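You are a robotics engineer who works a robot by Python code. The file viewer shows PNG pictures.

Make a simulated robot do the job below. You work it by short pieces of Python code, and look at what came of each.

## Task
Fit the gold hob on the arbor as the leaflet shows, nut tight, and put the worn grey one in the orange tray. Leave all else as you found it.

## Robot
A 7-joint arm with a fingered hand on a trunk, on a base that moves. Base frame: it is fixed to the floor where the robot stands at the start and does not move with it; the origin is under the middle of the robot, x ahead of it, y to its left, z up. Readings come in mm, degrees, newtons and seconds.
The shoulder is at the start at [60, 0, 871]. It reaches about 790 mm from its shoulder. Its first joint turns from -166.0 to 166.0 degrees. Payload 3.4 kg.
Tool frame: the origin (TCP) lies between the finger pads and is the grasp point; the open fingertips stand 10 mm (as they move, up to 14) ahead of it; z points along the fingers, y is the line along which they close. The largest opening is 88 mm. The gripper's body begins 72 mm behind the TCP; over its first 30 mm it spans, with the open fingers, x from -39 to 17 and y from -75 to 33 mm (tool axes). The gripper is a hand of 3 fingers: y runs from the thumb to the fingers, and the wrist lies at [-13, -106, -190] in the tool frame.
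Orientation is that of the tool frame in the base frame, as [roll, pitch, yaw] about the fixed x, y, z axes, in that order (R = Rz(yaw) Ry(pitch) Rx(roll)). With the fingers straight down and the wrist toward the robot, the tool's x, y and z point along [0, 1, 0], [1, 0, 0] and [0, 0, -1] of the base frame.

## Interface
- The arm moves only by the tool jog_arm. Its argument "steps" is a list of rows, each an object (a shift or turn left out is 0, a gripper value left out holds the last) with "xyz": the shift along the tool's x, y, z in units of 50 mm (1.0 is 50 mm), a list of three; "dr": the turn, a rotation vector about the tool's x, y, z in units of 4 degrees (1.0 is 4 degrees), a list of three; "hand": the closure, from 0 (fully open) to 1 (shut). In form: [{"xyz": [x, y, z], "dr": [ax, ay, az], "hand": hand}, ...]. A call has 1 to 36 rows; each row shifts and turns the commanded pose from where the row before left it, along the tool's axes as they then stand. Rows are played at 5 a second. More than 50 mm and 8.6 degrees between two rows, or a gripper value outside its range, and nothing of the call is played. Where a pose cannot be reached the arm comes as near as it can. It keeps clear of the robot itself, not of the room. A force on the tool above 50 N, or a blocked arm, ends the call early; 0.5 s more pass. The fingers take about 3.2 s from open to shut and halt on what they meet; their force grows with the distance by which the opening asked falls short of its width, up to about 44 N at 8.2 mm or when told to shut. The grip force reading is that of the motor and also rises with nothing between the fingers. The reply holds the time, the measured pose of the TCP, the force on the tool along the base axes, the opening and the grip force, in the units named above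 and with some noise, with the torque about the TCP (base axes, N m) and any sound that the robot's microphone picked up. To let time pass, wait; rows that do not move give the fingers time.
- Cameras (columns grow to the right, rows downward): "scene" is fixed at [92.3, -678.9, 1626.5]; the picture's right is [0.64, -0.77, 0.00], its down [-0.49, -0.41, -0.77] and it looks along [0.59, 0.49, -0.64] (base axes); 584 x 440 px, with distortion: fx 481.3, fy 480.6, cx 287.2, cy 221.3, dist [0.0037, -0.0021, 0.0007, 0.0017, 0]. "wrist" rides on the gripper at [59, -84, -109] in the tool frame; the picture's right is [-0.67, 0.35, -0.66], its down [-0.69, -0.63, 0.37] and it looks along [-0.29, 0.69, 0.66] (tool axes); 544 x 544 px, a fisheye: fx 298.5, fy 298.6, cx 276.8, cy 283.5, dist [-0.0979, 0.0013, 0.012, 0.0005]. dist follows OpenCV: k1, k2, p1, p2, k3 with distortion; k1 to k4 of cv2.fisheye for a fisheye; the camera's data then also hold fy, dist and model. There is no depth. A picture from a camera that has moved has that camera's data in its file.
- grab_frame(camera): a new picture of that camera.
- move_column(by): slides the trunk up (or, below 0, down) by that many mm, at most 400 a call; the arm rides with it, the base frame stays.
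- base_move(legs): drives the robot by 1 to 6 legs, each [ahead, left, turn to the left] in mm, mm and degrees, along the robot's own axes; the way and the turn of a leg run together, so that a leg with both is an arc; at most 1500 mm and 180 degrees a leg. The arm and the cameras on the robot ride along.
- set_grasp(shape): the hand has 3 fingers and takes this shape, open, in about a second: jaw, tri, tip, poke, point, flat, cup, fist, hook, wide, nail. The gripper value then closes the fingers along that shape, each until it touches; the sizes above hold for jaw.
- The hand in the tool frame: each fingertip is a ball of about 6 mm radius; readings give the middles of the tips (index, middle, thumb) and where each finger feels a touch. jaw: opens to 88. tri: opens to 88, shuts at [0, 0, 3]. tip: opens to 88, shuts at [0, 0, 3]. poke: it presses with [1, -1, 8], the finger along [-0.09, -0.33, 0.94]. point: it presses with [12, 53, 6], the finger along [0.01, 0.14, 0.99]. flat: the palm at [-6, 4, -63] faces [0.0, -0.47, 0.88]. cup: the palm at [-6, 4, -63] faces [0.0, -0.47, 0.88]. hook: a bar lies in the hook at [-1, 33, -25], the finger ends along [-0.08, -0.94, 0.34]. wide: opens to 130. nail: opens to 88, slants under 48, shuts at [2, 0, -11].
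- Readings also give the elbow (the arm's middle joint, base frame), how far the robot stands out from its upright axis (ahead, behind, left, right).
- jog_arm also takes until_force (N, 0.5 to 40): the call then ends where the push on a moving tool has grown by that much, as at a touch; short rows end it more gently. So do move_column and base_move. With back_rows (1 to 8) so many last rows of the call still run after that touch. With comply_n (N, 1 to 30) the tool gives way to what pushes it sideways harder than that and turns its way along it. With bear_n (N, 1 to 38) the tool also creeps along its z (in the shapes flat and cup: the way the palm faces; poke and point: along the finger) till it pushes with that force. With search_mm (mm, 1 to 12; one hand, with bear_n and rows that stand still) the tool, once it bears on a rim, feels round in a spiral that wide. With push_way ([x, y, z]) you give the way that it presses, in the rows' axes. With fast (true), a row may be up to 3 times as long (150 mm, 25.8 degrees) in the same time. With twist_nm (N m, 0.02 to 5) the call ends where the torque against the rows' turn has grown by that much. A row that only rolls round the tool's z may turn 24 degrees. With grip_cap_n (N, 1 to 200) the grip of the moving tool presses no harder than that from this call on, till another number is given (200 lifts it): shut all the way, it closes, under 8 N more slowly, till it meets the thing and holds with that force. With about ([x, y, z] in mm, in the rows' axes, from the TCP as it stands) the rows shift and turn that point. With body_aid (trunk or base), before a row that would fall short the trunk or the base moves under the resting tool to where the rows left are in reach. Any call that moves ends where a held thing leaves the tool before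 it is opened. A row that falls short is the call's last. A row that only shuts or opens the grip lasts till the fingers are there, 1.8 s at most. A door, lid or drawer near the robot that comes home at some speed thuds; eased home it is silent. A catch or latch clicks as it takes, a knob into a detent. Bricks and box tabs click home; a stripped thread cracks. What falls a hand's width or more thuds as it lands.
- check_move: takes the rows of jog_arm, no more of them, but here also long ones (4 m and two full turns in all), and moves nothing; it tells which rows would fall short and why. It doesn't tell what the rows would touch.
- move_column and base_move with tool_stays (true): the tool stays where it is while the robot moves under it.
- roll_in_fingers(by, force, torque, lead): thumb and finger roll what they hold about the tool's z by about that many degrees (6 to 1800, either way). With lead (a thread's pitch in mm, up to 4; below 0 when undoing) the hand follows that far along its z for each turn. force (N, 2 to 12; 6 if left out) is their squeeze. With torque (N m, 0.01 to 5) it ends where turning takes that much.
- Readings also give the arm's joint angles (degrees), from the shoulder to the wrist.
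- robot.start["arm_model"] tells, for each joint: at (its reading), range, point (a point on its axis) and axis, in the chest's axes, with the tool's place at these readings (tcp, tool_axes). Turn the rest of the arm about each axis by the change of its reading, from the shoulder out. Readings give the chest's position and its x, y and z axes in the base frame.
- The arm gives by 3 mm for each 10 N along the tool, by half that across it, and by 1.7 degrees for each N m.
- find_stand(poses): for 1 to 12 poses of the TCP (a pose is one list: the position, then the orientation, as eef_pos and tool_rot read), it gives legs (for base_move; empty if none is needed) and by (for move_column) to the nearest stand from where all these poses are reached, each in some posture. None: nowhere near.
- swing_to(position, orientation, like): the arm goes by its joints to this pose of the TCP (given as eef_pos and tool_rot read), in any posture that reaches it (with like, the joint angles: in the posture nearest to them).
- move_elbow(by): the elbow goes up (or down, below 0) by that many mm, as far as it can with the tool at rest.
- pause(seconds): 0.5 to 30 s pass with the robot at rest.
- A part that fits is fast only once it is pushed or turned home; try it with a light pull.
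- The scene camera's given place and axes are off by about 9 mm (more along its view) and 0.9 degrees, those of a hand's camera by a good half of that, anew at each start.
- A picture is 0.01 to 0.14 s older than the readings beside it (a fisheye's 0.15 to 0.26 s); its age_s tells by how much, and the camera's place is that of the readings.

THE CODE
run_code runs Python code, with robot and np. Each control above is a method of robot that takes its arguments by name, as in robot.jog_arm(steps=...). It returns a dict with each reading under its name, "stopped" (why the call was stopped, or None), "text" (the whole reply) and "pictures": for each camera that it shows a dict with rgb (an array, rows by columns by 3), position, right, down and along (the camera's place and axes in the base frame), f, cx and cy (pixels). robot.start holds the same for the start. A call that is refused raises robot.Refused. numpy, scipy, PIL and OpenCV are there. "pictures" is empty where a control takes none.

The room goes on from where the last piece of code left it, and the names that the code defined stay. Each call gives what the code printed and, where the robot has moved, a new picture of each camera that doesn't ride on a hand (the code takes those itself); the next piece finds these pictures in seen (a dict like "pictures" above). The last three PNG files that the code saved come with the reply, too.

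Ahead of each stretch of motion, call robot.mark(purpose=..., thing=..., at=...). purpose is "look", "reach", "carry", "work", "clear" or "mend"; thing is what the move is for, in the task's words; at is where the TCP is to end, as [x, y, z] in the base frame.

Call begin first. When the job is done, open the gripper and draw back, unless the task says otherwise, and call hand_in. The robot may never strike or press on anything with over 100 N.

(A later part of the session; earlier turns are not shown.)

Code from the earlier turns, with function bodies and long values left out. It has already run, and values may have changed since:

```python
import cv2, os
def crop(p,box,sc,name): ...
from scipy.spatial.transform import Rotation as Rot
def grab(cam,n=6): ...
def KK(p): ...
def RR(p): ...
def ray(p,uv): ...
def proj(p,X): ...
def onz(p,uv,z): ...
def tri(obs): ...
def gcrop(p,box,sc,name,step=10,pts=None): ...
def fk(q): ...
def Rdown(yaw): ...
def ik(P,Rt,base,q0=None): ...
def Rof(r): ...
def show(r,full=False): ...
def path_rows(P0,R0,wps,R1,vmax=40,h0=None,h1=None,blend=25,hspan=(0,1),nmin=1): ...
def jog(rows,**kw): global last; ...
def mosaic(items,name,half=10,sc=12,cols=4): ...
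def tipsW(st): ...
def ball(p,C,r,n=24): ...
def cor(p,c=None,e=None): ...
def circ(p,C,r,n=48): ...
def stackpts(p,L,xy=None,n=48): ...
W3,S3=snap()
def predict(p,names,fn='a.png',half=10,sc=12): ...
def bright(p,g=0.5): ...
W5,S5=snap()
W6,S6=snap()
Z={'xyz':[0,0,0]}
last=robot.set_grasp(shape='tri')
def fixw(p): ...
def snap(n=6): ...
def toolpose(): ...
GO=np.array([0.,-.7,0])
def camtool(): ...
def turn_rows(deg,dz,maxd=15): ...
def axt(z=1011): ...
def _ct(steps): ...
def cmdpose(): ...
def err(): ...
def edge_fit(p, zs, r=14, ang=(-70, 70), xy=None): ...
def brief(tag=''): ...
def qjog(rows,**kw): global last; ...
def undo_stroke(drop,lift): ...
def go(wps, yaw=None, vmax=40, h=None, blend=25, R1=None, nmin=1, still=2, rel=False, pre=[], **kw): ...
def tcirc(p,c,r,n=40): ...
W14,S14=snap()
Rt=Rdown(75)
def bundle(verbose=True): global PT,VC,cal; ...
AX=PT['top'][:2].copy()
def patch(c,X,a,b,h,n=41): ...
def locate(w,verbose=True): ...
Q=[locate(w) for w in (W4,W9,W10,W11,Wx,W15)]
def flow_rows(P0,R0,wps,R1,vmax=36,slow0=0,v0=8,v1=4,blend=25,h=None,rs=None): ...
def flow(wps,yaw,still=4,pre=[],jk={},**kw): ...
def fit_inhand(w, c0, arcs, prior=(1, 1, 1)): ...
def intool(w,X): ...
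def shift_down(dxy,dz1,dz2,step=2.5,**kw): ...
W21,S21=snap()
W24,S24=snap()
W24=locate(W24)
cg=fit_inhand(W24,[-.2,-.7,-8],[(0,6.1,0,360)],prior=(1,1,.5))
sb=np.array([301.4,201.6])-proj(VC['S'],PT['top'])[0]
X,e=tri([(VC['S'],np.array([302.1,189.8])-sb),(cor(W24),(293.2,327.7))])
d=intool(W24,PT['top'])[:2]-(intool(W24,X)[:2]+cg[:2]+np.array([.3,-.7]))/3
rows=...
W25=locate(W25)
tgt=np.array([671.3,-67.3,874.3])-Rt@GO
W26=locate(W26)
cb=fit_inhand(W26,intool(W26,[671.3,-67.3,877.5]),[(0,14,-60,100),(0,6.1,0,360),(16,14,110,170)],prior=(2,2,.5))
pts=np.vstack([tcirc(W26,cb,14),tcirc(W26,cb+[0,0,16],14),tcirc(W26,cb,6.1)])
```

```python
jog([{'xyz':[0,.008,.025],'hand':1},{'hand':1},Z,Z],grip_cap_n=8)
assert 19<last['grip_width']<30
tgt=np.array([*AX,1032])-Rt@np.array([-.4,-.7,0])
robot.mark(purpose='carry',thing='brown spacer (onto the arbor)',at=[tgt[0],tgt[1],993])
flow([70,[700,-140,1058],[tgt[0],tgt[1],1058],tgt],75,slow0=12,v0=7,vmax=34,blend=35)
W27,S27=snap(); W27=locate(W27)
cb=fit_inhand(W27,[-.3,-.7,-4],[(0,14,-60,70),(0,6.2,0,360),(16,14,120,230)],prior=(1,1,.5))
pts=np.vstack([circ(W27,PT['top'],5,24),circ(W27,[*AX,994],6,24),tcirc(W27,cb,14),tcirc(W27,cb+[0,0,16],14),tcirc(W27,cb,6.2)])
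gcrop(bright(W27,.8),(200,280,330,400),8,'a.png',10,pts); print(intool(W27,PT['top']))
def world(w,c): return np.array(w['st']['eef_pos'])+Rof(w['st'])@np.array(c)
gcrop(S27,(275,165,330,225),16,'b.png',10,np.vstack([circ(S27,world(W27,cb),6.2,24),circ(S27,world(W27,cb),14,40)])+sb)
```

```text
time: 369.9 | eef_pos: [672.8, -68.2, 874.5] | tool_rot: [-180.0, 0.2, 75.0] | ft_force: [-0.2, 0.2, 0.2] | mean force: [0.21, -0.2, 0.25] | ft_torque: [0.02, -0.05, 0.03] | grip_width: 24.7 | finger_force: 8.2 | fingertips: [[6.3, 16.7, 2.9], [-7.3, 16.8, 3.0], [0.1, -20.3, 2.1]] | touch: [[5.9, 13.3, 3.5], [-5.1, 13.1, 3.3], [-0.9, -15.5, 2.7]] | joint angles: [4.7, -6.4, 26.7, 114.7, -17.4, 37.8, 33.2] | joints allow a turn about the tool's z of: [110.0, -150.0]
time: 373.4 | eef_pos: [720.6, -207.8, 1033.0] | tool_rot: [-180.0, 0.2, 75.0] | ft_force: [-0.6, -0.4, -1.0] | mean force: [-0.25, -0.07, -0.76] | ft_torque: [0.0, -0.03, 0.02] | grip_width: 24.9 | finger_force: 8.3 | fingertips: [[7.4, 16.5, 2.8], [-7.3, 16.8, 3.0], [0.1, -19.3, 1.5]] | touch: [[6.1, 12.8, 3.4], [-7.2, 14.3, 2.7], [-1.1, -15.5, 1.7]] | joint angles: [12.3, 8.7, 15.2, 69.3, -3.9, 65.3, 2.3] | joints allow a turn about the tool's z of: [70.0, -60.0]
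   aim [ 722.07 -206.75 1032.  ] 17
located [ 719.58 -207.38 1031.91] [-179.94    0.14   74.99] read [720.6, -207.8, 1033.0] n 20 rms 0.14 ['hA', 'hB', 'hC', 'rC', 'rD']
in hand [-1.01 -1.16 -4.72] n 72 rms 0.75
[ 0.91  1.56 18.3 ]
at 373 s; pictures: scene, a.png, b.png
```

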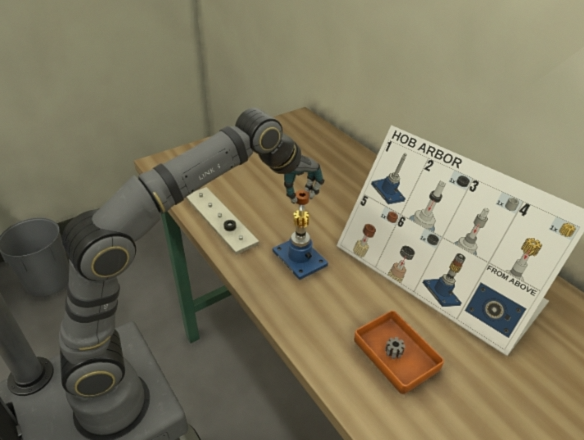

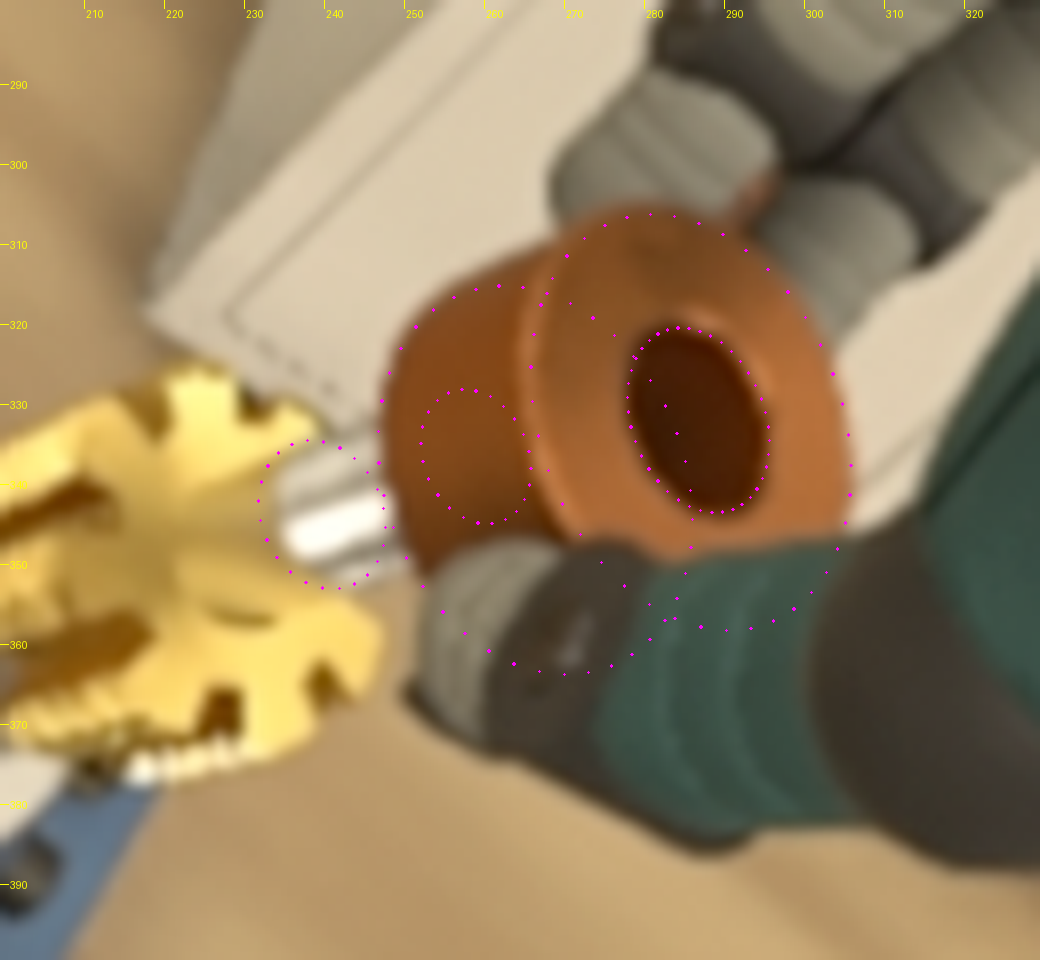

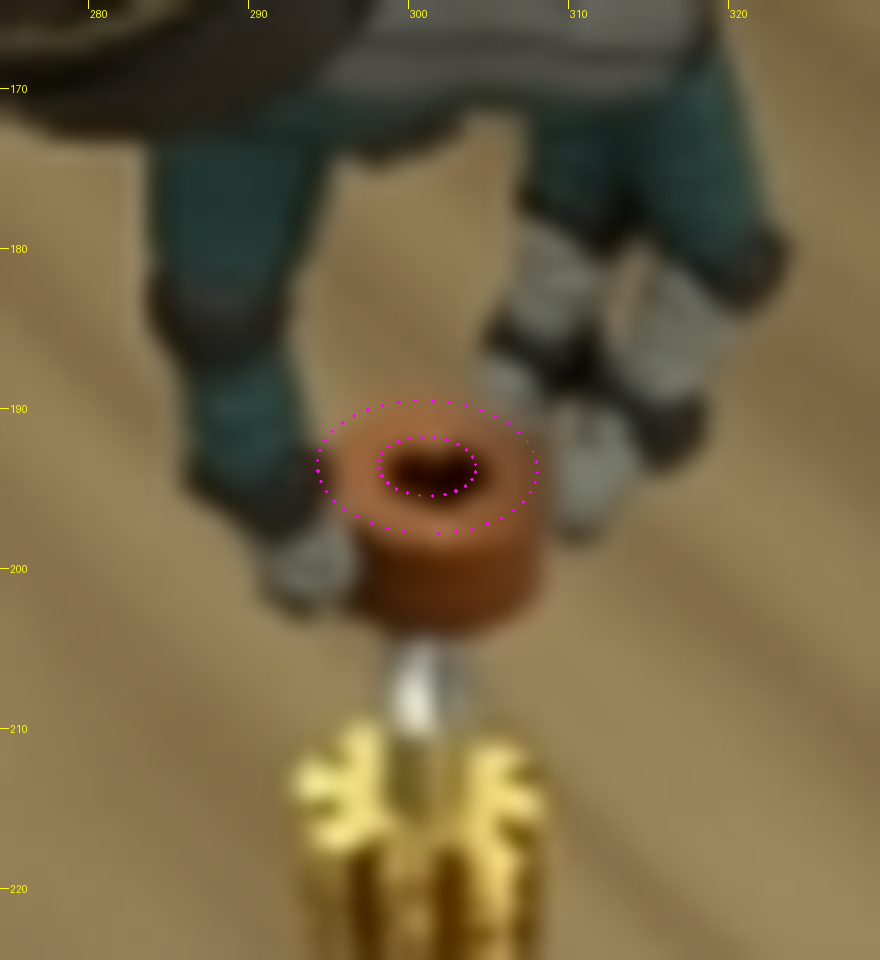

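```python
def wrow(dw): return {'xyz':(Rof(last).T@np.array(dw,float)/50).tolist()}
jog([wrow([1.2,.6,-2]),wrow([.8,.4,-2]),Z,Z,Z])
W28,S28=snap(); W28=locate(W28)
cb2=np.array([-1.2,-.9,-4.3])
d=intool(W28,PT['top'])-cb2; print(d)
gcrop(S28,(275,165,330,225),16,'b.png',10,np.vstack([circ(S28,world(W28,cb2),6.2,24),circ(S28,world(W28,cb2),14,40)])+sb)
if np.hypot(*d[:2])<1.6:
    rows=[{'xyz':[d[0]*.7/50,d[1]*.7/50,.01]}]+[{'xyz':[0,0,.04]}]*4+[{'xyz':[0,0,.08]}]*6+[{'xyz':[0,0,.05]}]*3
    jog(rows,until_force=4.5)
    W29,S29=snap(); W29=locate(W29)
    pts=np.vstack([circ(W29,PT['top'],5,24),circ(W29,[*AX,981.3],14,40),circ(W29,[*AX,998],14,40)])
    gcrop(bright(W29,.8),(200,280,350,400),7,'a.png',10,pts)
```

```text
time: 374.5 | eef_pos: [723.7, -206.1, 1028.5] | tool_rot: [-180.0, 0.2, 75.0] | ft_force: [-0.6, -0.8, -1.0] | mean force: [0.18, 0.19, -0.85] | ft_torque: [-0.02, 0.0, 0.01] | grip_width: 24.9 | finger_force: 8.3 | fingertips: [[7.4, 16.5, 2.8], [-7.3, 16.8, 3.0], [0.1, -19.3, 1.5]] | touch: [[6.4, 12.9, 3.0], [-7.2, 14.3, 3.1], [-1.5, -14.9, 2.2]] | joint angles: [11.9, 9.2, 15.3, 69.6, -4.3, 64.7, 2.7] | joints allow a turn about the tool's z of: [70.0, -60.0]
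located [ 723.19 -205.58 1028.17] [-179.94    0.14   75.05] read [723.7, -206.1, 1028.5] n 22 rms 0.16 ['hA', 'hB', 'hC', 'rC', 'rD']
[-0.58 -0.57 18.87]
time: 378.0 | eef_pos: [724.5, -207.2, 993.5] | tool_rot: [179.9, 0.2, 75.0] | ft_force: [-0.3, 0.7, 1.5] | ft_torque: [-0.01, -0.03, -0.03] | grip_width: 25.6 | finger_force: 7.9 | fingertips: [[7.4, 16.5, 2.8], [-7.3, 16.8, 3.0], [-0.5, -19.9, 1.7]] | touch: [[6.0, 11.7, 3.3], [-6.6, 12.9, 3.5], [-0.7, -15.2, 1.8]] | joint angles: [12.4, 6.9, 14.9, 79.0, -3.4, 57.4, 2.4] | joints allow a turn about the tool's z of: [90.0, -80.0] | stopped in row 14: the force on the tool changed by as much as was asked; the commanded pose now lies on the row's line, as far along as the tool got
located [ 722.74 -206.37  992.53] [179.96   0.13  75.01] read [724.5, -207.2, 993.5] n 24 rms 0.13 ['hA', 'hB', 'hC', 'rC', 'rD']
at 378 s; pictures: scene, b.png, a.png
```

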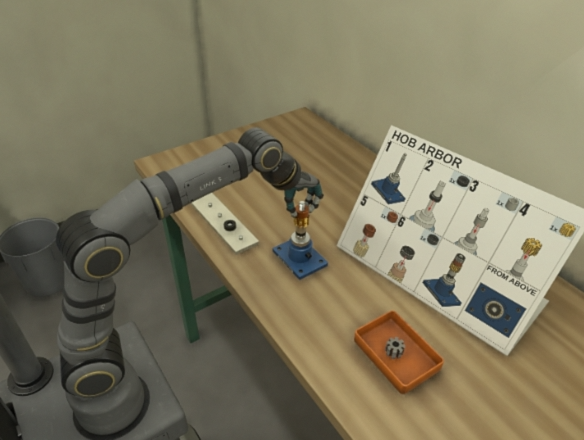

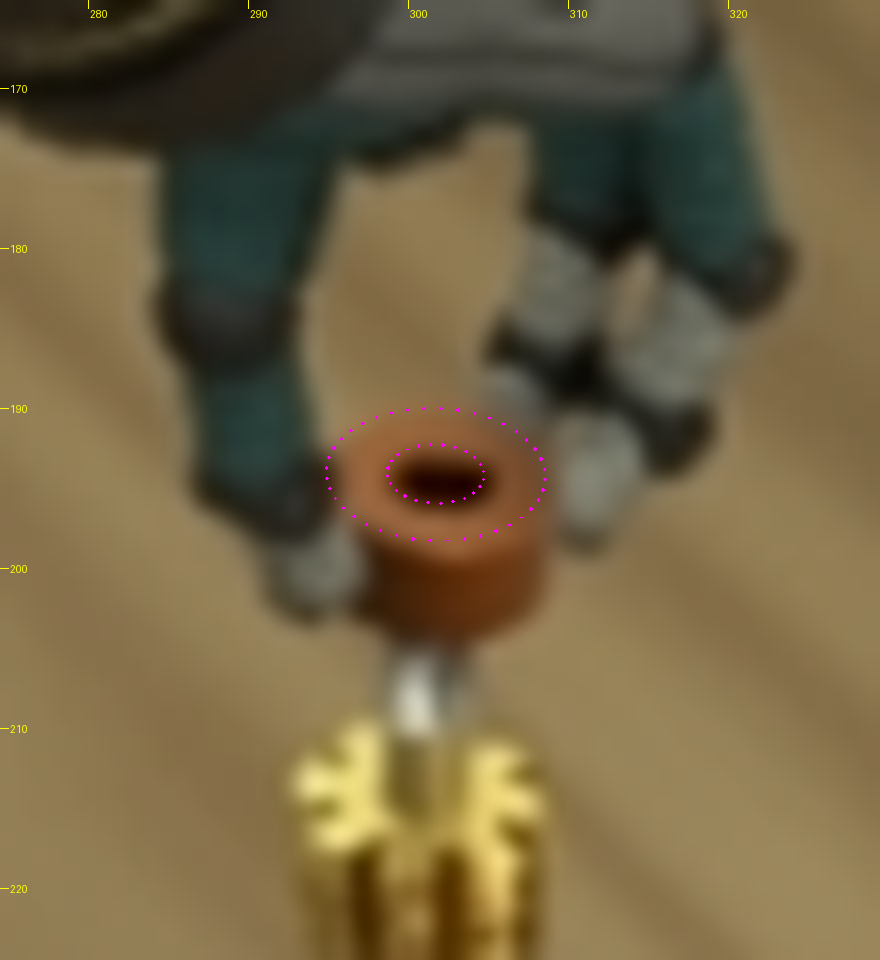

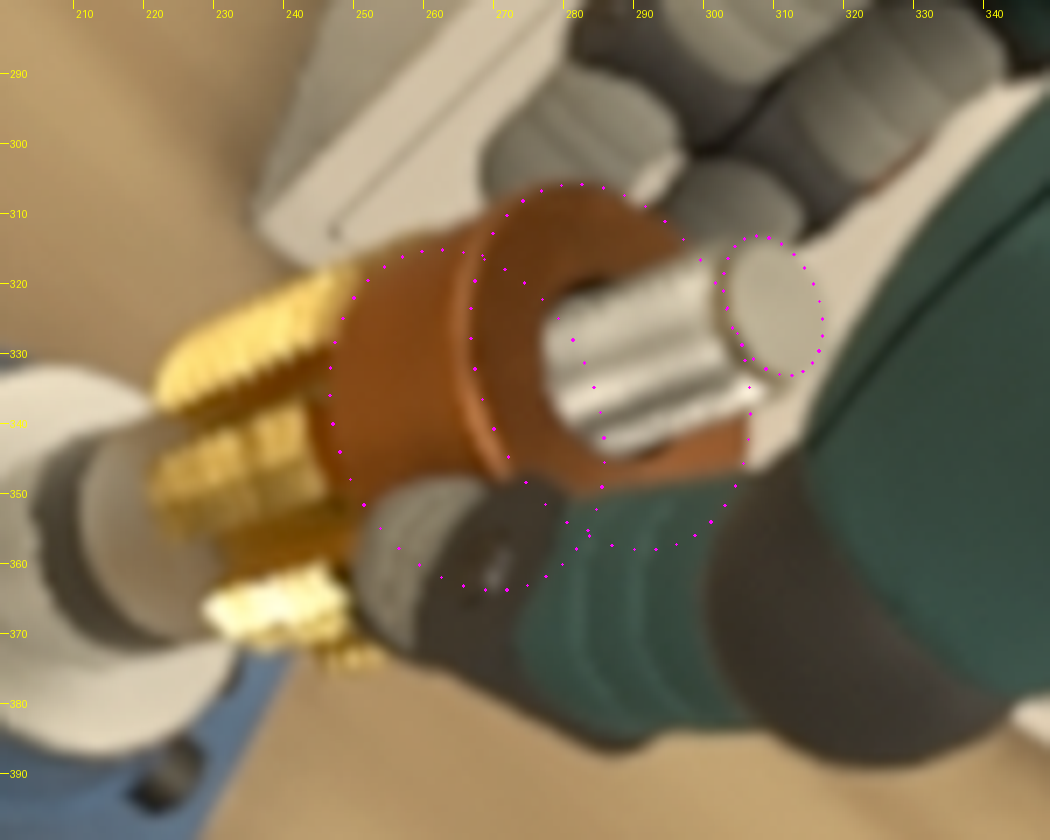

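```python
robot.mark(purpose='clear',thing='brown spacer',at=[722,-207,1040])
jog([{'hand':.5}])
p3=PT['p3']; tgt=np.array([p3[0]+.5,p3[1],873])-Rt@np.array([-.4,-.8,0])
robot.mark(purpose='reach',thing='nut',at=tgt.tolist())
flow([58,[tgt[0]+8,tgt[1]-55,1010],[tgt[0],tgt[1],935],tgt],75,slow0=32,v0=14,blend=25)
W30,S30=snap()
cn=fit_inhand(W30,[0,-.7,-1],[(0,14,-60,100),(0,6.,0,360),(13,14,110,230)],prior=(2,2,.7))
pts=np.vstack([tcirc(W30,cn,14),tcirc(W30,cn+[0,0,13],14),tcirc(W30,cn,6.)])
gcrop(bright(W30,.8),(200,270,330,410),7,'a.png',10,pts)
print(fit_inhand(W14,[0,-.7,-3],[(0,14,-60,100),(0,6.,0,360),(13,14,110,230)],prior=(2,2,.7)))
```

```text
time: 379.4 | eef_pos: [724.5, -206.9, 991.2] | tool_rot: [-180.0, 0.2, 75.0] | ft_force: [0.7, 0.4, 0.2] | mean force: [-0.12, -0.02, 0.91] | ft_torque: [0.0, -0.03, 0.03] | grip_width: 43.5 | finger_force: 0.1 | fingertips: [[7.2, 27.6, 2.7], [-7.1, 27.9, 2.9], [-0.3, -28.3, 2.4]] | joint angles: [12.4, 7.0, 14.9, 79.0, -3.4, 57.4, 2.4] | joints allow a turn about the tool's z of: [90.0, -80.0]
time: 383.0 | eef_pos: [685.2, -20.8, 872.2] | tool_rot: [-180.0, 0.2, 75.0] | ft_force: [0.0, -0.1, -0.1] | mean force: [0.19, -0.07, 0.23] | ft_torque: [0.01, -0.01, -0.01] | grip_width: 43.4 | finger_force: 0.0 | fingertips: [[7.2, 27.6, 2.7], [-7.1, 27.9, 2.9], [-0.3, -28.3, 2.4]] | joint angles: [-3.7, -0.8, 27.5, 109.6, -27.3, 41.8, 46.9] | joints allow a turn about the tool's z of: [100.0, -150.0]
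   aim [684.78 -19.1  873.  ] 18
in hand [ 0.17 -2.73 -2.44] n 71 rms 0.46
in hand [ 0.22 -0.63 -4.21] n 77 rms 0.55
[ 0.22 -0.63 -4.21]
at 383 s; pictures: scene, a.png
```

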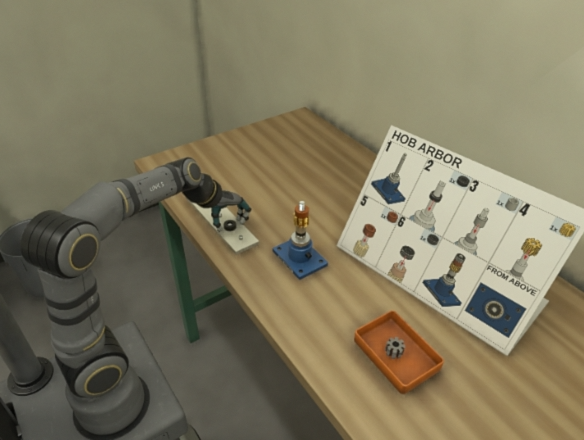

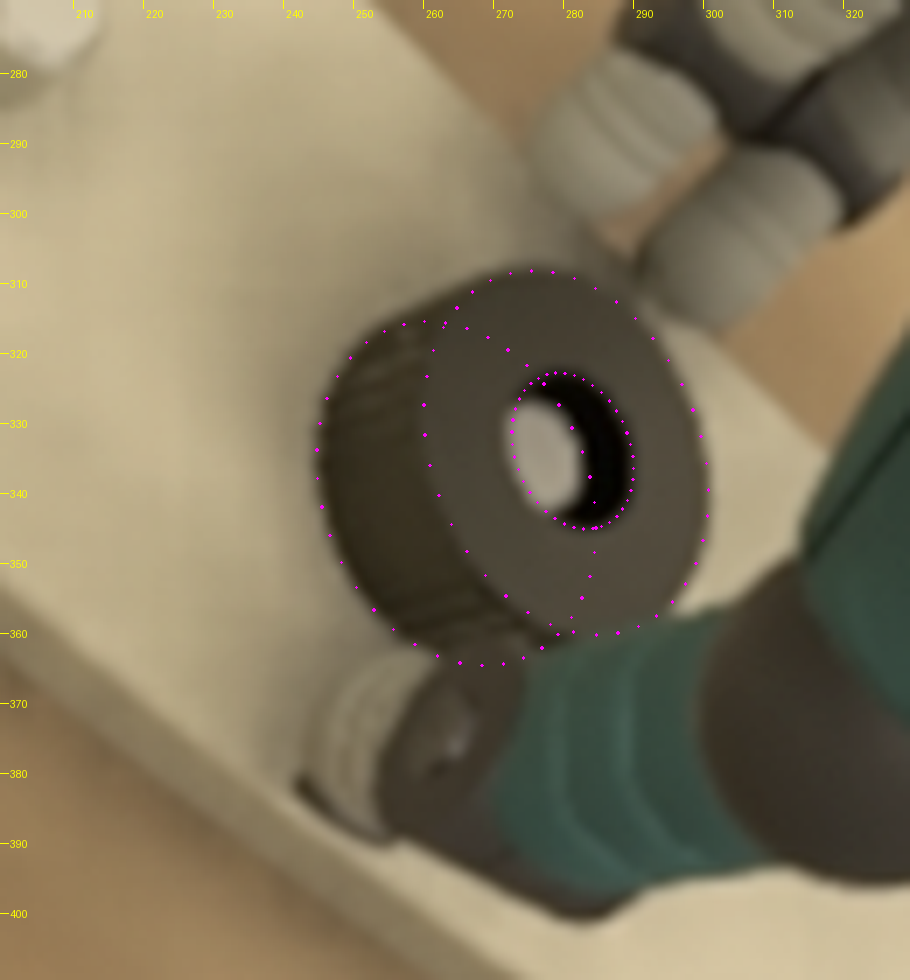

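```python
jog([{'xyz':[.004,-.032,.016],'hand':1},{'hand':1},Z,Z],grip_cap_n=7)
assert 19<last['grip_width']<30
R115=Rdown(112)
tgt=np.array([AX[0]+.9,AX[1]-.1,1028.5])-R115@np.array([-.3,-.8,0])
robot.mark(purpose='carry',thing='nut (onto the arbor)',at=[tgt[0],tgt[1],1015])
flow([70,[705,-125,1052],[tgt[0],tgt[1],1052],tgt],112,slow0=12,v0=7,v1=3,vmax=34,blend=35,still=5)
W31,S31=snap(); W31=locate(W31)
NA=[(0,14,-60,70),(0,6.,0,360),(13,14,130,230)]
cn=fit_inhand(W31,[-.3,-.8,-3],NA,prior=(1,1,.7))
pts=np.vstack([circ(W31,PT['top'],5,24),circ(W31,[*AX,998],6,24),tcirc(W31,cn,14),tcirc(W31,cn+[0,0,13],14),tcirc(W31,cn,6.)])
gcrop(bright(W31,.8),(200,280,330,400),8,'a.png',10,pts); print(intool(W31,PT['top']),intool(W31,PT['top'])-cn)
gcrop(S31,(275,165,330,225),16,'b.png',10,np.vstack([circ(S31,world(W31,cn),6,24),circ(S31,world(W31,cn),14,40)])+sb)
```

```text
time: 384.4 | eef_pos: [685.3, -20.0, 873.2] | tool_rot: [-180.0, 0.2, 75.0] | ft_force: [0.7, 0.3, 0.1] | mean force: [-0.2, 0.15, 0.0] | ft_torque: [-0.01, -0.01, 0.0] | grip_width: 27.3 | finger_force: 4.7 | fingertips: [[7.2, 18.0, 3.1], [-6.6, 18.3, 3.0], [-0.4, -20.4, 2.3]] | touch: [[5.0, 14.0, 3.1], [-4.7, 13.6, 2.0], [1.5, -15.3, 1.9]] | joint angles: [-3.7, -1.1, 27.6, 109.9, -27.3, 41.8, 47.0] | joints allow a turn about the tool's z of: [100.0, -160.0]
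time: 388.3 | eef_pos: [721.6, -207.0, 1027.1] | tool_rot: [-179.9, 0.1, 111.8] | ft_force: [-0.2, 0.2, -0.4] | mean force: [-0.28, -0.35, -0.49] | ft_torque: [-0.01, -0.01, 0.02] | grip_width: 25.2 | finger_force: 6.7 | fingertips: [[7.2, 18.0, 3.1], [-6.6, 18.3, 3.0], [-0.1, -18.5, 2.3]] | touch: [[5.1, 13.3, 2.7], [-5.8, 14.0, 3.4], [1.5, -13.7, 2.5]] | joint angles: [14.4, 17.3, 9.2, 58.6, 22.1, 76.8, -43.1] | joints allow a turn about the tool's z of: [110.0, -30.0]
   aim [ 722.82 -206.47 1028.5 ] 19
located [ 721.33 -206.81 1027.93] [-179.97    0.07  111.92] read [721.6, -207.0, 1027.1] n 42 rms 0.13 ['hA', 'hB', 'hC', 'hD', 'rA', 'rB', 'rC', 'rD']
in hand [ 0.1  -0.84 -3.09] n 70 rms 0.36
[-0.09 -0.08 14.32] [-0.19  0.76 17.41]
at 388 s; pictures: scene, a.png, b.png
```

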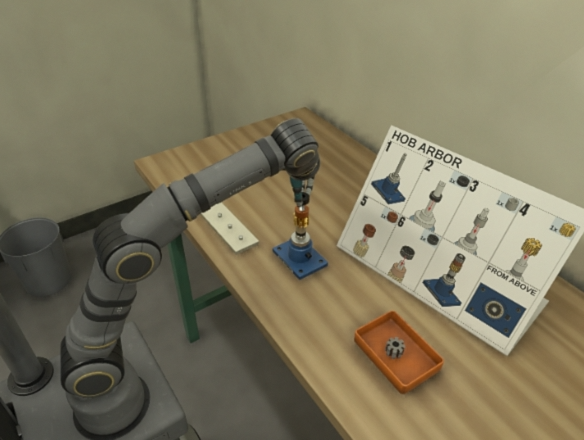

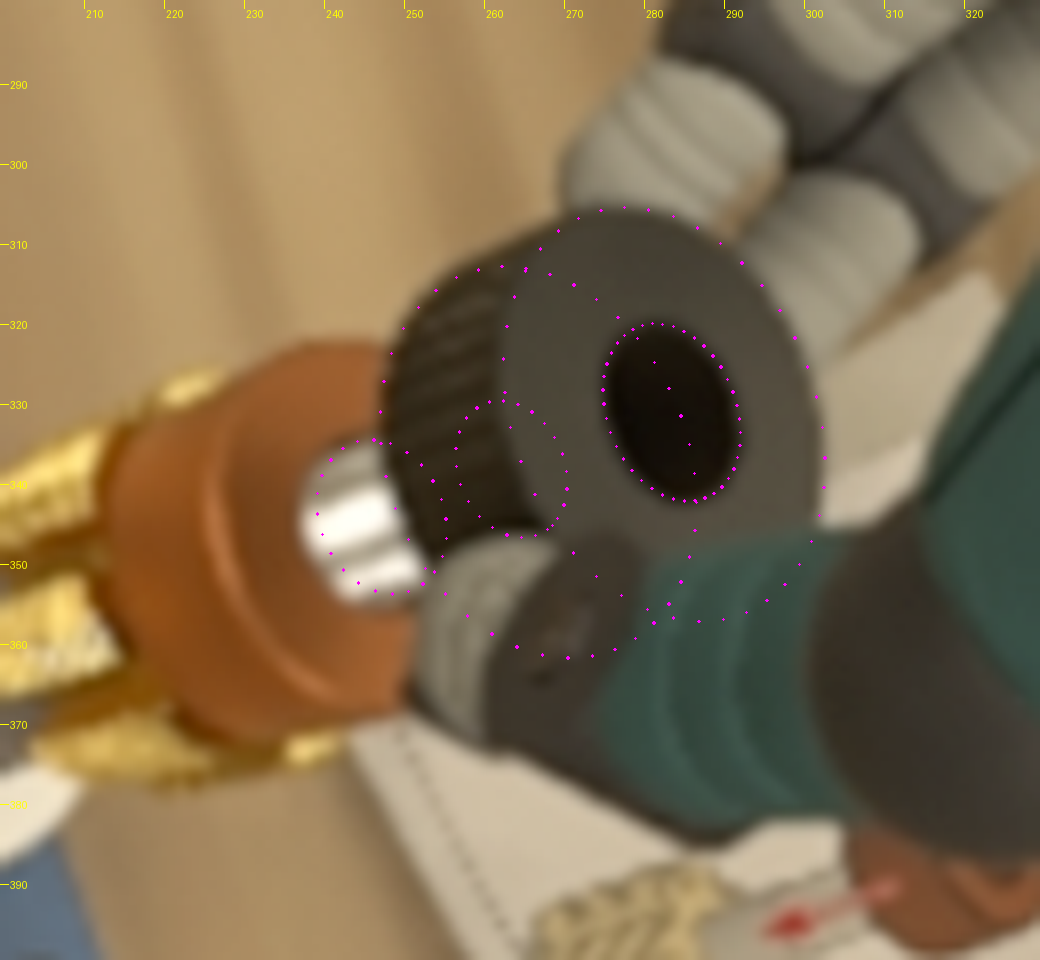

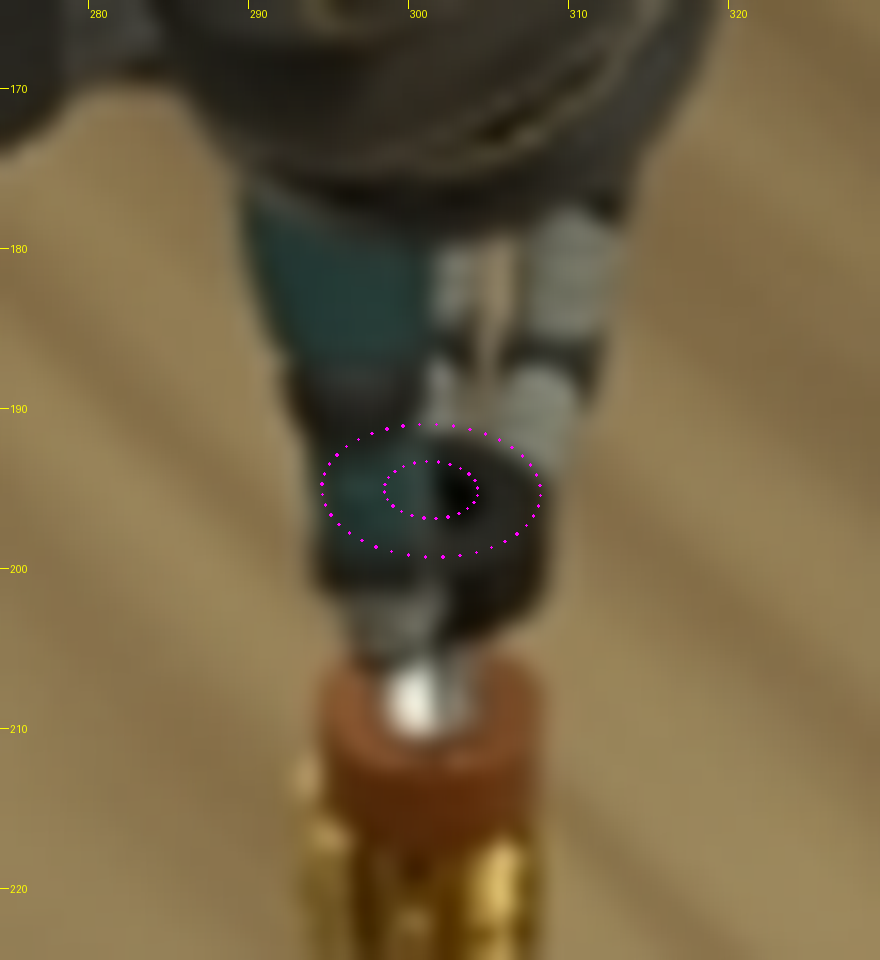

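```python
jog([{'xyz':[-.1/50,.3/50,.03]}]+[{'xyz':[0,0,.036]}]*8,until_force=3)
W32,S32=snap(); W32=locate(W32)
def nutview(w,name='a.png',c0=None):
    c=fit_inhand(w,cn if c0 is None else c0,NA,prior=(1,1,1)); print('nut top',world(w,c))
    pts=np.vstack([circ(w,PT['top'],5,24),circ(w,[*AX,997.5],14,40),tcirc(w,c,14),tcirc(w,c+[0,0,13],14)])
    gcrop(bright(w,.7),(200,280,330,400),8,name,10,pts); return c
nutview(W32); print(cmdpose()[0])
```

```text
time: 389.9 | eef_pos: [724.0, -207.3, 1022.6] | tool_rot: [-179.8, 0.1, 111.8] | ft_force: [-0.9, 0.8, -1.5] | ft_torque: [0.01, 0.01, 0.0] | grip_width: 25.9 | finger_force: 7.0 | fingertips: [[6.9, 17.3, 2.7], [-6.8, 17.1, 3.0], [-0.1, -18.5, 2.3]] | touch: [[5.5, 13.8, 3.1], [-4.9, 13.1, 2.6], [0.9, -14.6, 2.0]] | joint angles: [14.5, 17.2, 9.2, 59.8, 22.3, 75.9, -43.6] | joints allow a turn about the tool's z of: [110.0, -30.0] | stopped in row 6: the force on the tool changed by as much as was asked; the commanded pose now lies on the row's line, as far along as the tool got
located [ 722.36 -207.39 1022.2 ] [-179.89    0.05  111.94] read [724.0, -207.3, 1022.6] n 41 rms 0.12 ['hA', 'hB', 'hC', 'hD', 'rA', 'rB', 'rC', 'rD']
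in hand [ 0.16 -1.24 -2.81] n 72 rms 0.63
nut top [ 721.15 -207.7  1025.01]
[ 722.97 -206.48 1024.17]
at 390 s; pictures: scene, a.png
```

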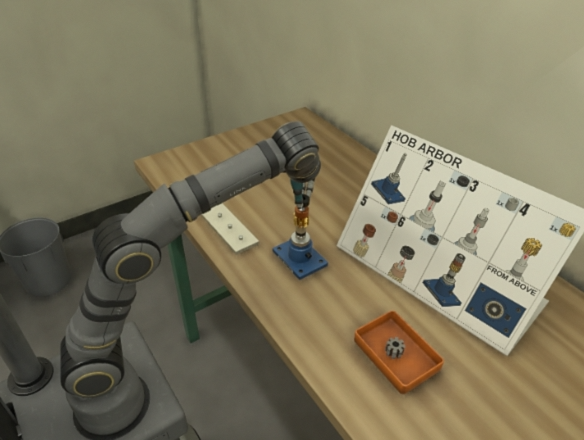

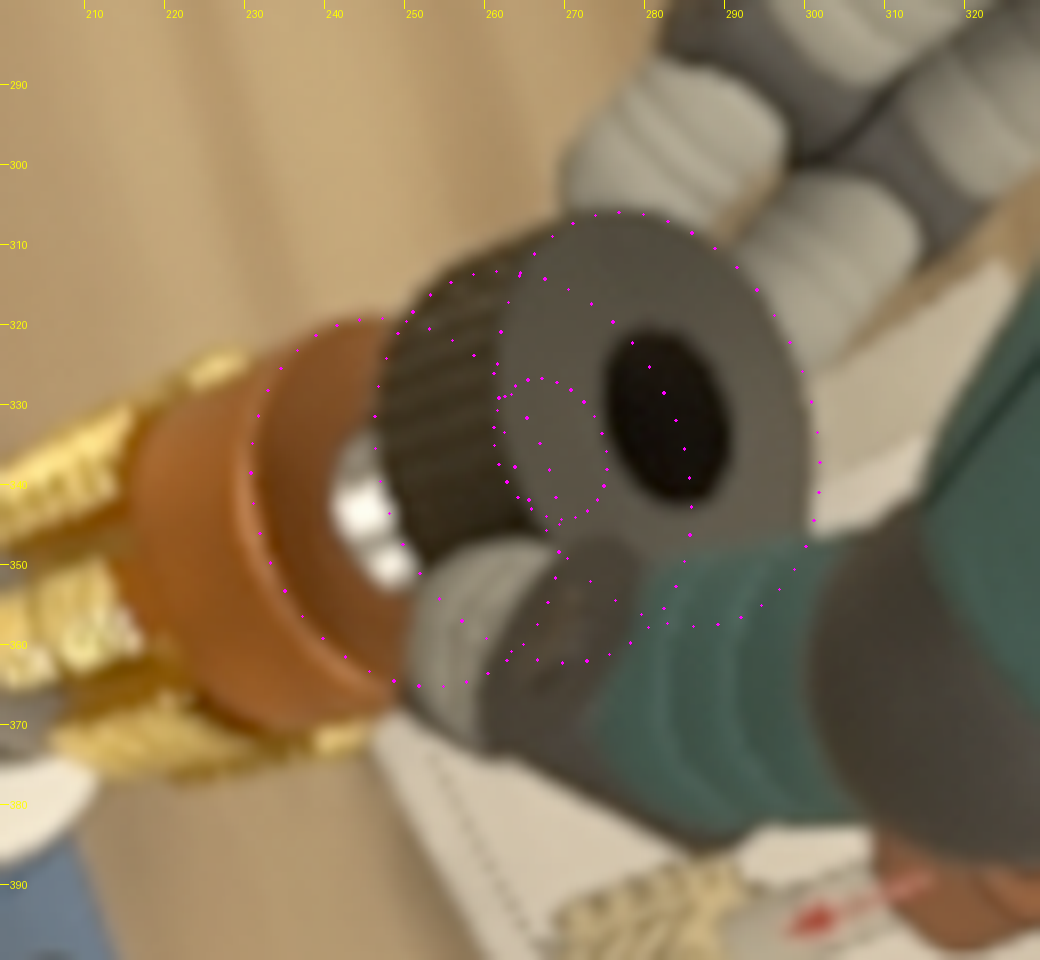

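```python
jog([wrow([-.3,.5,-.8])]+[{'xyz':[0,0,.03]}]*8,until_force=4.5)
W33,S33=snap(); W33=locate(W33)
nutview(W33); print(cmdpose()[0])
```

```text
time: 392.4 | eef_pos: [721.4, -206.8, 1015.5] | tool_rot: [-179.9, 0.1, 111.8] | ft_force: [-2.3, -0.1, 1.6] | ft_torque: [0.02, -0.01, -0.02] | grip_width: 23.7 | finger_force: 7.3 | fingertips: [[6.9, 17.3, 2.7], [-7.0, 17.1, 2.8], [-0.1, -18.5, 2.3]] | touch: [[5.2, 14.0, 2.8], [-5.5, 13.0, 3.1], [1.2, -15.4, 2.2]] | joint angles: [14.8, 16.2, 9.2, 62.8, 22.7, 74.2, -44.4] | joints allow a turn about the tool's z of: [120.0, -30.0] | stopped in row 9: the force on the tool changed by as much as was asked; the commanded pose now lies on the row's line, as far along as the tool got
located [ 721.27 -206.73 1015.07] [-179.97    0.08  111.94] read [721.4, -206.8, 1015.5] n 41 rms 0.4 ['hA', 'hB', 'hC', 'hD', 'rA', 'rB', 'rC', 'rD']
in hand [ 0.63 -2.02 -4.09] n 55 rms 0.96
nut top [ 719.16 -206.9  1019.15]
[ 722.73 -206.26 1014.77]
at 392 s; pictures: scene, a.png
```

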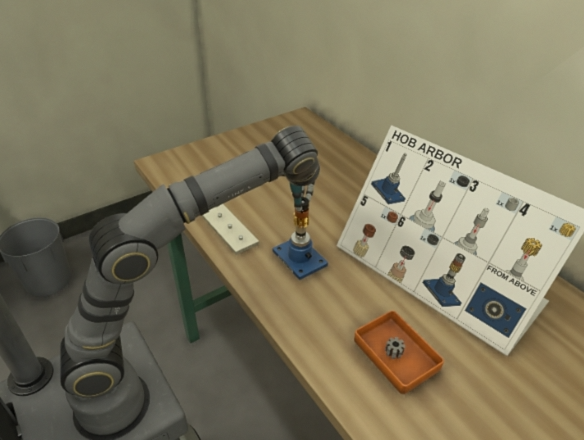

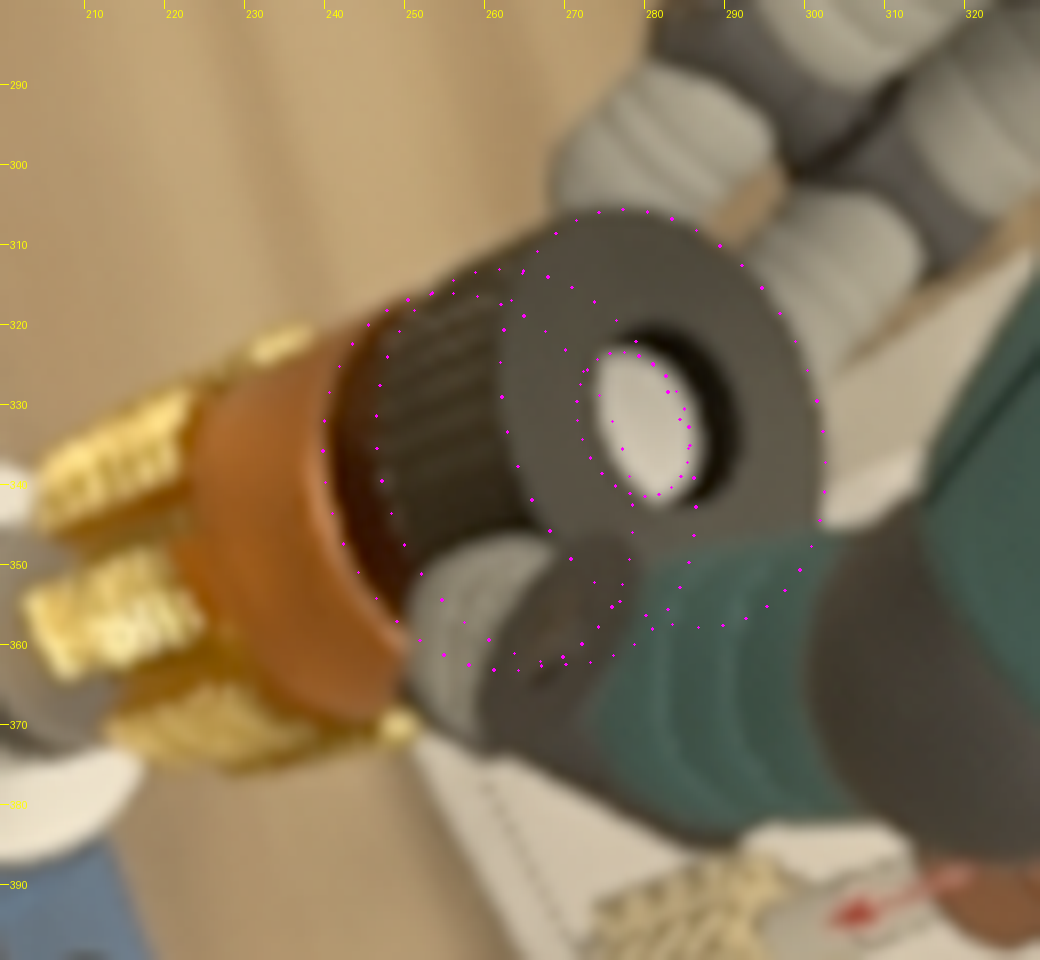

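```python
def nut_z(w,z0):
    c=cor(w); d=AX-c['position'][:2]; a0=np.arctan2(d[1],d[0])
    g=cv2.GaussianBlur((w['rgb']/255.).astype(np.float32),(0,0),.7); zz=np.arange(z0-2.5,z0+2.5,.05); sc=[]
    t=a0+np.radians(np.linspace(-60,75,60)); U=np.stack([np.cos(t),np.sin(t),0*t],1)
    for z in zz:
        v=[]
        for rr in (13.4,14.6):
            uv=proj(c,np.array([*AX,z])+rr*U).astype(np.float32); v.append(cv2.remap(g,uv[None,:,0],uv[None,:,1],cv2.INTER_LINEAR)[0])
        sc.append((v[1]-v[0]).mean())
    return round(float(zz[int(np.argmax(sc))]),2)
W3L=locate(W3)
print('tight before',nut_z(W3L,1011),'W4',nut_z(Q[0],1012),'W5',nut_z(locate(W5),1014),'W6',nut_z(locate(W6),1016),'W9',nut_z(Q[1],1017.5),'W11',nut_z(Q[3],1018),'W10',nut_z(Q[2],1018),'now',nut_z(W33,1018))
robot.mark(purpose='work',thing='nut (screw it down tight)',at=[721.9,-206.7,1007.5])
nz=1018
rows=turn_rows(97,0.8,8.5); rows[0]['xyz']=wrow([-.8,-.4,-.3])['xyz']
qjog(rows+[Z,Z],twist_nm=.2,grip_cap_n=6); brief('turn')
w,_=snap(3); w=locate(w); nz=nut_z(w,nz); print('nut top',nz)
def do_stroke(tw=.2):
    global nz,w
    Pc=cmdpose()[0]; dz=float(np.clip(Pc[2]-(nz-3.6),-1,1))
    qjog([{'hand':.58}]+turn_rows(-100,dz,8.5)+[{'hand':1},Z],grip_cap_n=6); brief(' grip')
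    if last['stopped'] or not 21<last['grip_width']<29 or np.hypot(*axt()[:2])>4: return False
    qjog(turn_rows(100,0.6,8.5)+[Z,Z],twist_nm=tw); brief(' turn')
    w,_=snap(3); w=locate(w); nz=nut_z(w,nz-.4); print('nut top',nz)
    return not last['stopped'] and abs(last['fingertips'][2][0])<4
for i in range(3):
    if not do_stroke(): break
nutview(w)
```

```text
located [ 719.78 -208.61 1007.15] [179.97   0.1   75.33] read [719.8, -208.2, 1006.8] n 23 rms 0.01 ['hA', 'hB', 'hC', 'hD', 'rC', 'rD']
located [ 722.13 -205.73 1011.62] [179.51   0.73 124.71] read [722.3, -205.4, 1011.9] n 33 rms 0.01 ['hA', 'hB', 'hC', 'hD', 'rA', 'rB', 'rC', 'rD']
located [ 721.96 -206.08 1014.16] [179.44   0.47 124.23] read [722.4, -206.9, 1014.5] n 33 rms 0.04 ['hA', 'hB', 'hC', 'hD', 'rA', 'rB', 'rC', 'rD']
tight before 1010.6 W4 1012.6 W5 1014.25 W6 1016.25 W9 1017.5 W11 1017.65 W10 1017.95 now 1017.6
turn t 395.8 [723.0, -206.5, 1014.8] 15.1 F [0.53, -1.12, 1.45] T 0.03 w 26.4 g 5.8 thumb [-0.1, -18.9, 2.0] None []
located [ 721.34 -205.81 1014.78] [180.    -0.16  15.09] read [723.0, -206.5, 1014.8] n 53 rms 0.19 ['hA', 'hB', 'rC', 'rD']
nut top 1017.5
 grip t 402.5 [722.9, -207.0, 1014.3] 114.7 F [0.85, -0.5, 0.47] T 0.0 w 22.5 g 4.9 thumb [-1.0, -20.2, 3.4] None []
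 turn t 405.8 [721.1, -206.9, 1013.8] 15.0 F [0.42, -4.07, 0.83] T 0.05 w 23.1 g 5.4 thumb [0.6, -17.9, 3.5] None []
located [ 720.56 -206.18 1013.41] [179.73   0.01  15.81] read [721.1, -206.9, 1013.8] n 53 rms 0.18 ['hA', 'hB', 'rC', 'rD']
nut top 1017.0
 grip t 412.4 [721.5, -206.7, 1014.0] 114.7 F [0.44, 0.72, 0.2] T -0.01 w 23.4 g 5.8 thumb [-0.3, -18.6, 2.3] None []
 turn t 415.6 [723.9, -205.8, 1012.8] 15.0 F [0.73, -2.12, 0.5] T 0.06 w 23.7 g 5.6 thumb [-0.4, -18.8, 3.0] None []
located [ 722.27 -206.02 1012.96] [179.72  -0.09  16.2 ] read [723.9, -205.8, 1012.8] n 51 rms 0.2 ['hA', 'hB', 'rC', 'rD']
nut top 1016.3
 grip t 421.5 [722.8, -204.8, 1012.6] 115.2 F [1.35, 0.67, 0.07] T -0.01 w 23.2 g 4.6 thumb [0.1, -22.0, 1.5] None []
 turn t 424.8 [722.7, -207.1, 1012.5] 14.9 F [2.13, -3.23, -0.19] T 0.01 w 21.2 g 6.4 thumb [0.0, -20.4, 3.5] None []
located [ 722.93 -206.94 1012.74] [179.61  -0.19  15.78] read [722.7, -207.1, 1012.5] n 51 rms 0.21 ['hA', 'hB', 'rC', 'rD']
nut top 1016.1
in hand [-0.03 -1.42 -3.71] n 52 rms 1.43
nut top [ 722.5  -205.56 1016.43]
at 425 s; pictures: scene, a.png
```

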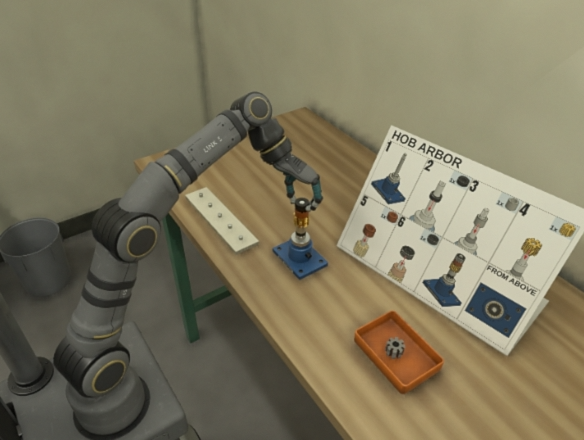

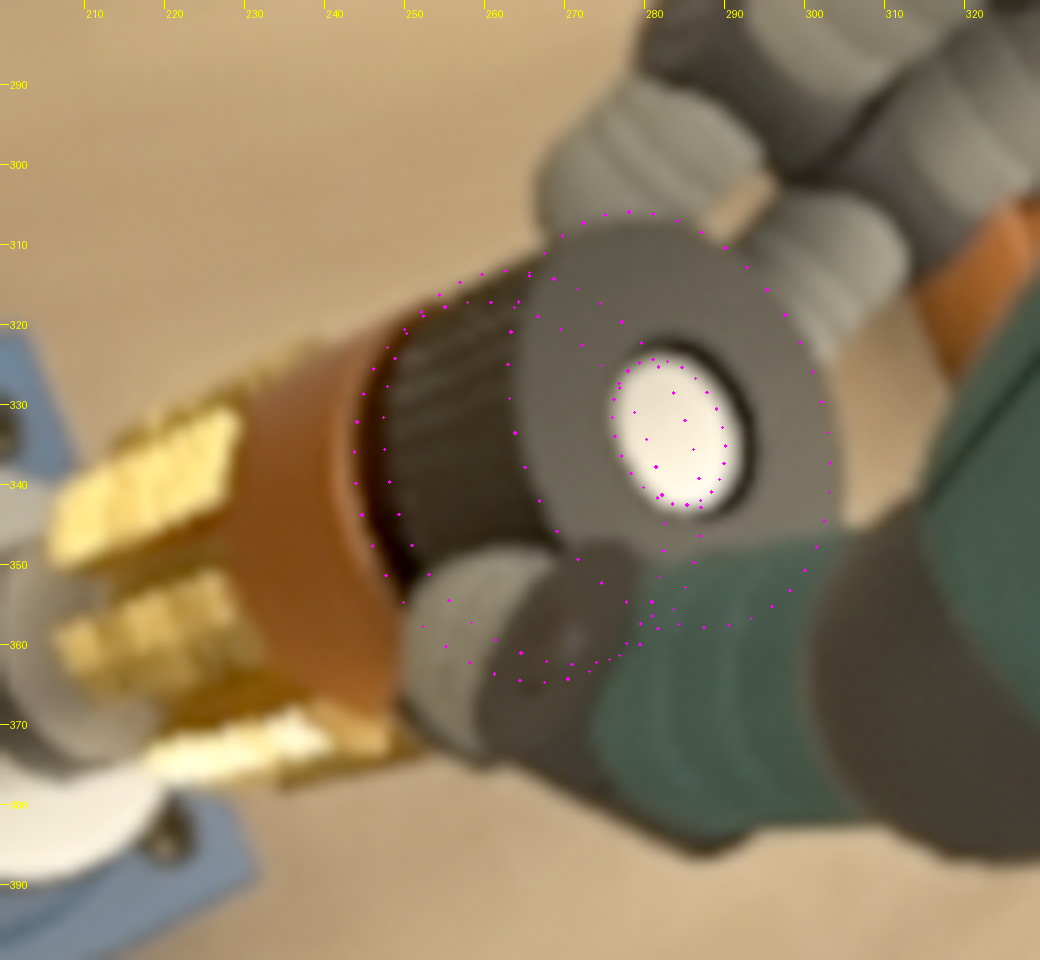

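```python
CXY=np.array([721.9,-207.1])
def rewind(deg=None,cap=6):
    Pc,Rc,_=cmdpose(); yaw=Rot.from_matrix(Rc).as_euler('xyz',degrees=True)[2]
    deg=yaw-115 if deg is None else deg
    dz=float(np.clip(Pc[2]-(nz-2.9),-1,1)); rows=turn_rows(deg,dz,8.5)
    e=CXY-Pc[:2]
    if np.linalg.norm(e)>.5:
        v=Rc.T@np.array([*e,0])*.7/50; rows[0]['xyz'][0]=float(v[0]); rows[0]['xyz'][1]=float(v[1])
    qjog([{'hand':.58}]+rows+[{'hand':1},Z],grip_cap_n=cap); brief(' grip')
    return not(last['stopped'] or not 16<last['grip_width']<29 or np.hypot(*axt()[:2])>4.5)
def do_stroke(tw=.12):
    global nz,w
    if not rewind(): return False
    qjog(turn_rows(100,0.5,8.5)+[Z,Z],twist_nm=tw); brief(' turn')
    w,_=snap(3); w=locate(w,False); nz=nut_z(w,nz-.4); print('nut top',nz,w['st']['eef_pos'])
    return not last['stopped'] and abs(last['fingertips'][2][0])<4
for i in range(10):
    if not do_stroke() or nz<1011.5: break
nutview(w)
```

```text
grip t 431.1 [722.5, -207.4, 1012.5] 114.8 F [0.8, 0.97, -0.38] T -0.01 w 23.3 g 4.4 thumb [-0.2, -19.5, 1.7] None []
 turn t 434.4 [721.2, -207.2, 1011.6] 14.7 F [-0.74, -2.42, -0.54] T 0.01 w 22.1 g 5.7 thumb [0.7, -18.2, 2.1] None []
nut top 1015.55 [ 721.01 -206.19 1012.37]
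 grip t 440.2 [722.0, -208.2, 1012.1] 115.1 F [1.0, -0.01, 0.24] T 0.01 w 24.5 g 3.8 thumb [0.4, -19.7, 2.2] None []
 turn t 443.5 [721.7, -208.2, 1011.7] 15.1 F [1.34, -4.02, 0.29] T 0.0 w 22.8 g 6.1 thumb [-1.6, -18.9, 2.0] None []
nut top 1014.9 [ 721.36 -206.49 1011.39]
 grip t 449.1 [721.0, -206.8, 1011.4] 115.2 F [0.2, 0.76, 0.2] T -0.03 w 24.7 g 6.6 thumb [0.0, -18.9, 1.9] None []
 turn t 452.4 [721.8, -206.2, 1010.9] 15.2 F [2.44, 0.06, -0.05] T 0.01 w 24.1 g 5.8 thumb [0.0, -18.9, 1.9] None []
nut top 1014.7 [ 721.8  -206.46 1011.35]
 grip t 457.8 [720.6, -207.8, 1011.7] 115.2 F [0.04, 0.31, 0.33] T 0.03 w 25.2 g 5.6 thumb [0.0, -18.9, 1.9] None []
 turn t 461.1 [720.9, -207.7, 1011.7] 15.1 F [0.59, -0.74, 0.17] T 0.04 w 24.8 g 4.6 thumb [1.0, -19.4, 1.8] None []
nut top 1014.15 [ 720.89 -206.96 1011.7 ]
 grip t 466.8 [720.4, -207.8, 1011.7] 114.9 F [1.12, 0.83, 0.03] T 0.01 w 22.7 g 6.6 thumb [-0.7, -18.3, 2.1] None []
 turn t 470.1 [720.5, -206.7, 1011.3] 15.0 F [0.79, -1.15, 0.05] T 0.05 w 23.4 g 6.2 thumb [-0.2, -17.6, 2.2] None []
nut top 1013.7 [ 720.72 -206.13 1011.49]
 grip t 475.8 [722.4, -205.4, 1011.2] 115.1 F [1.23, 0.05, 0.38] T 0.01 w 24.3 g 5.9 thumb [0.0, -18.8, 1.9] None []
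 turn t 479.2 [722.7, -205.6, 1010.8] 15.1 F [0.93, -1.47, 0.52] T 0.03 w 23.1 g 6.1 thumb [0.1, -18.6, 2.6] None []
nut top 1013.15 [ 721.41 -206.74 1010.07]
 grip t 485.2 [721.3, -207.7, 1008.4] 115.0 F [0.35, 0.3, 0.35] T -0.03 w 24.9 g 5.3 thumb [0.8, -18.9, 1.3] None []
 turn t 489.0 [721.4, -207.2, 1008.7] 15.1 F [-0.87, -1.58, -0.01] T -0.02 w 23.9 g 5.6 thumb [0.8, -18.9, 1.3] None []
nut top 1012.65 [ 720.8  -206.21 1008.91]
 grip t 494.5 [722.1, -206.9, 1009.1] 114.8 F [-0.21, 0.01, -0.15] T -0.01 w 23.8 g 4.2 thumb [0.7, -19.9, 1.5] None []
 turn t 497.8 [722.6, -207.4, 1008.7] 15.1 F [0.83, -0.83, 0.77] T 0.01 w 22.1 g 4.8 thumb [-0.2, -18.5, 3.2] None []
nut top 1012.1 [ 721.48 -206.76 1008.79]
 grip t 503.4 [722.4, -207.5, 1009.4] 114.8 F [-0.34, -0.72, -0.1] T 0.02 w 22.8 g 6.2 thumb [-0.2, -18.5, 3.2] None []
 turn t 506.7 [722.0, -207.0, 1009.1] 15.2 F [0.43, -1.01, 0.64] T 0.02 w 21.1 g 6.0 thumb [-0.2, -18.5, 3.2] None []
nut top 1011.8 [ 720.68 -206.51 1009.33]
 grip t 512.3 [720.6, -207.1, 1007.4] 114.8 F [0.58, 0.11, 0.2] T 0.01 w 23.4 g 5.8 thumb [-0.2, -18.5, 2.9] None []
 turn t 516.2 [721.0, -206.7, 1007.6] 15.2 F [0.29, 1.17, -0.31] T 0.05 w 24.0 g 5.6 thumb [1.6, -18.5, 2.9] None []
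nut top 1011.3 [ 720.89 -206.38 1007.59]
in hand [ 0.73 -0.05 -4.74] n 54 rms 1.41
nut top [ 721.6  -206.14 1012.33]
at 516 s; pictures: scene, a.png
```

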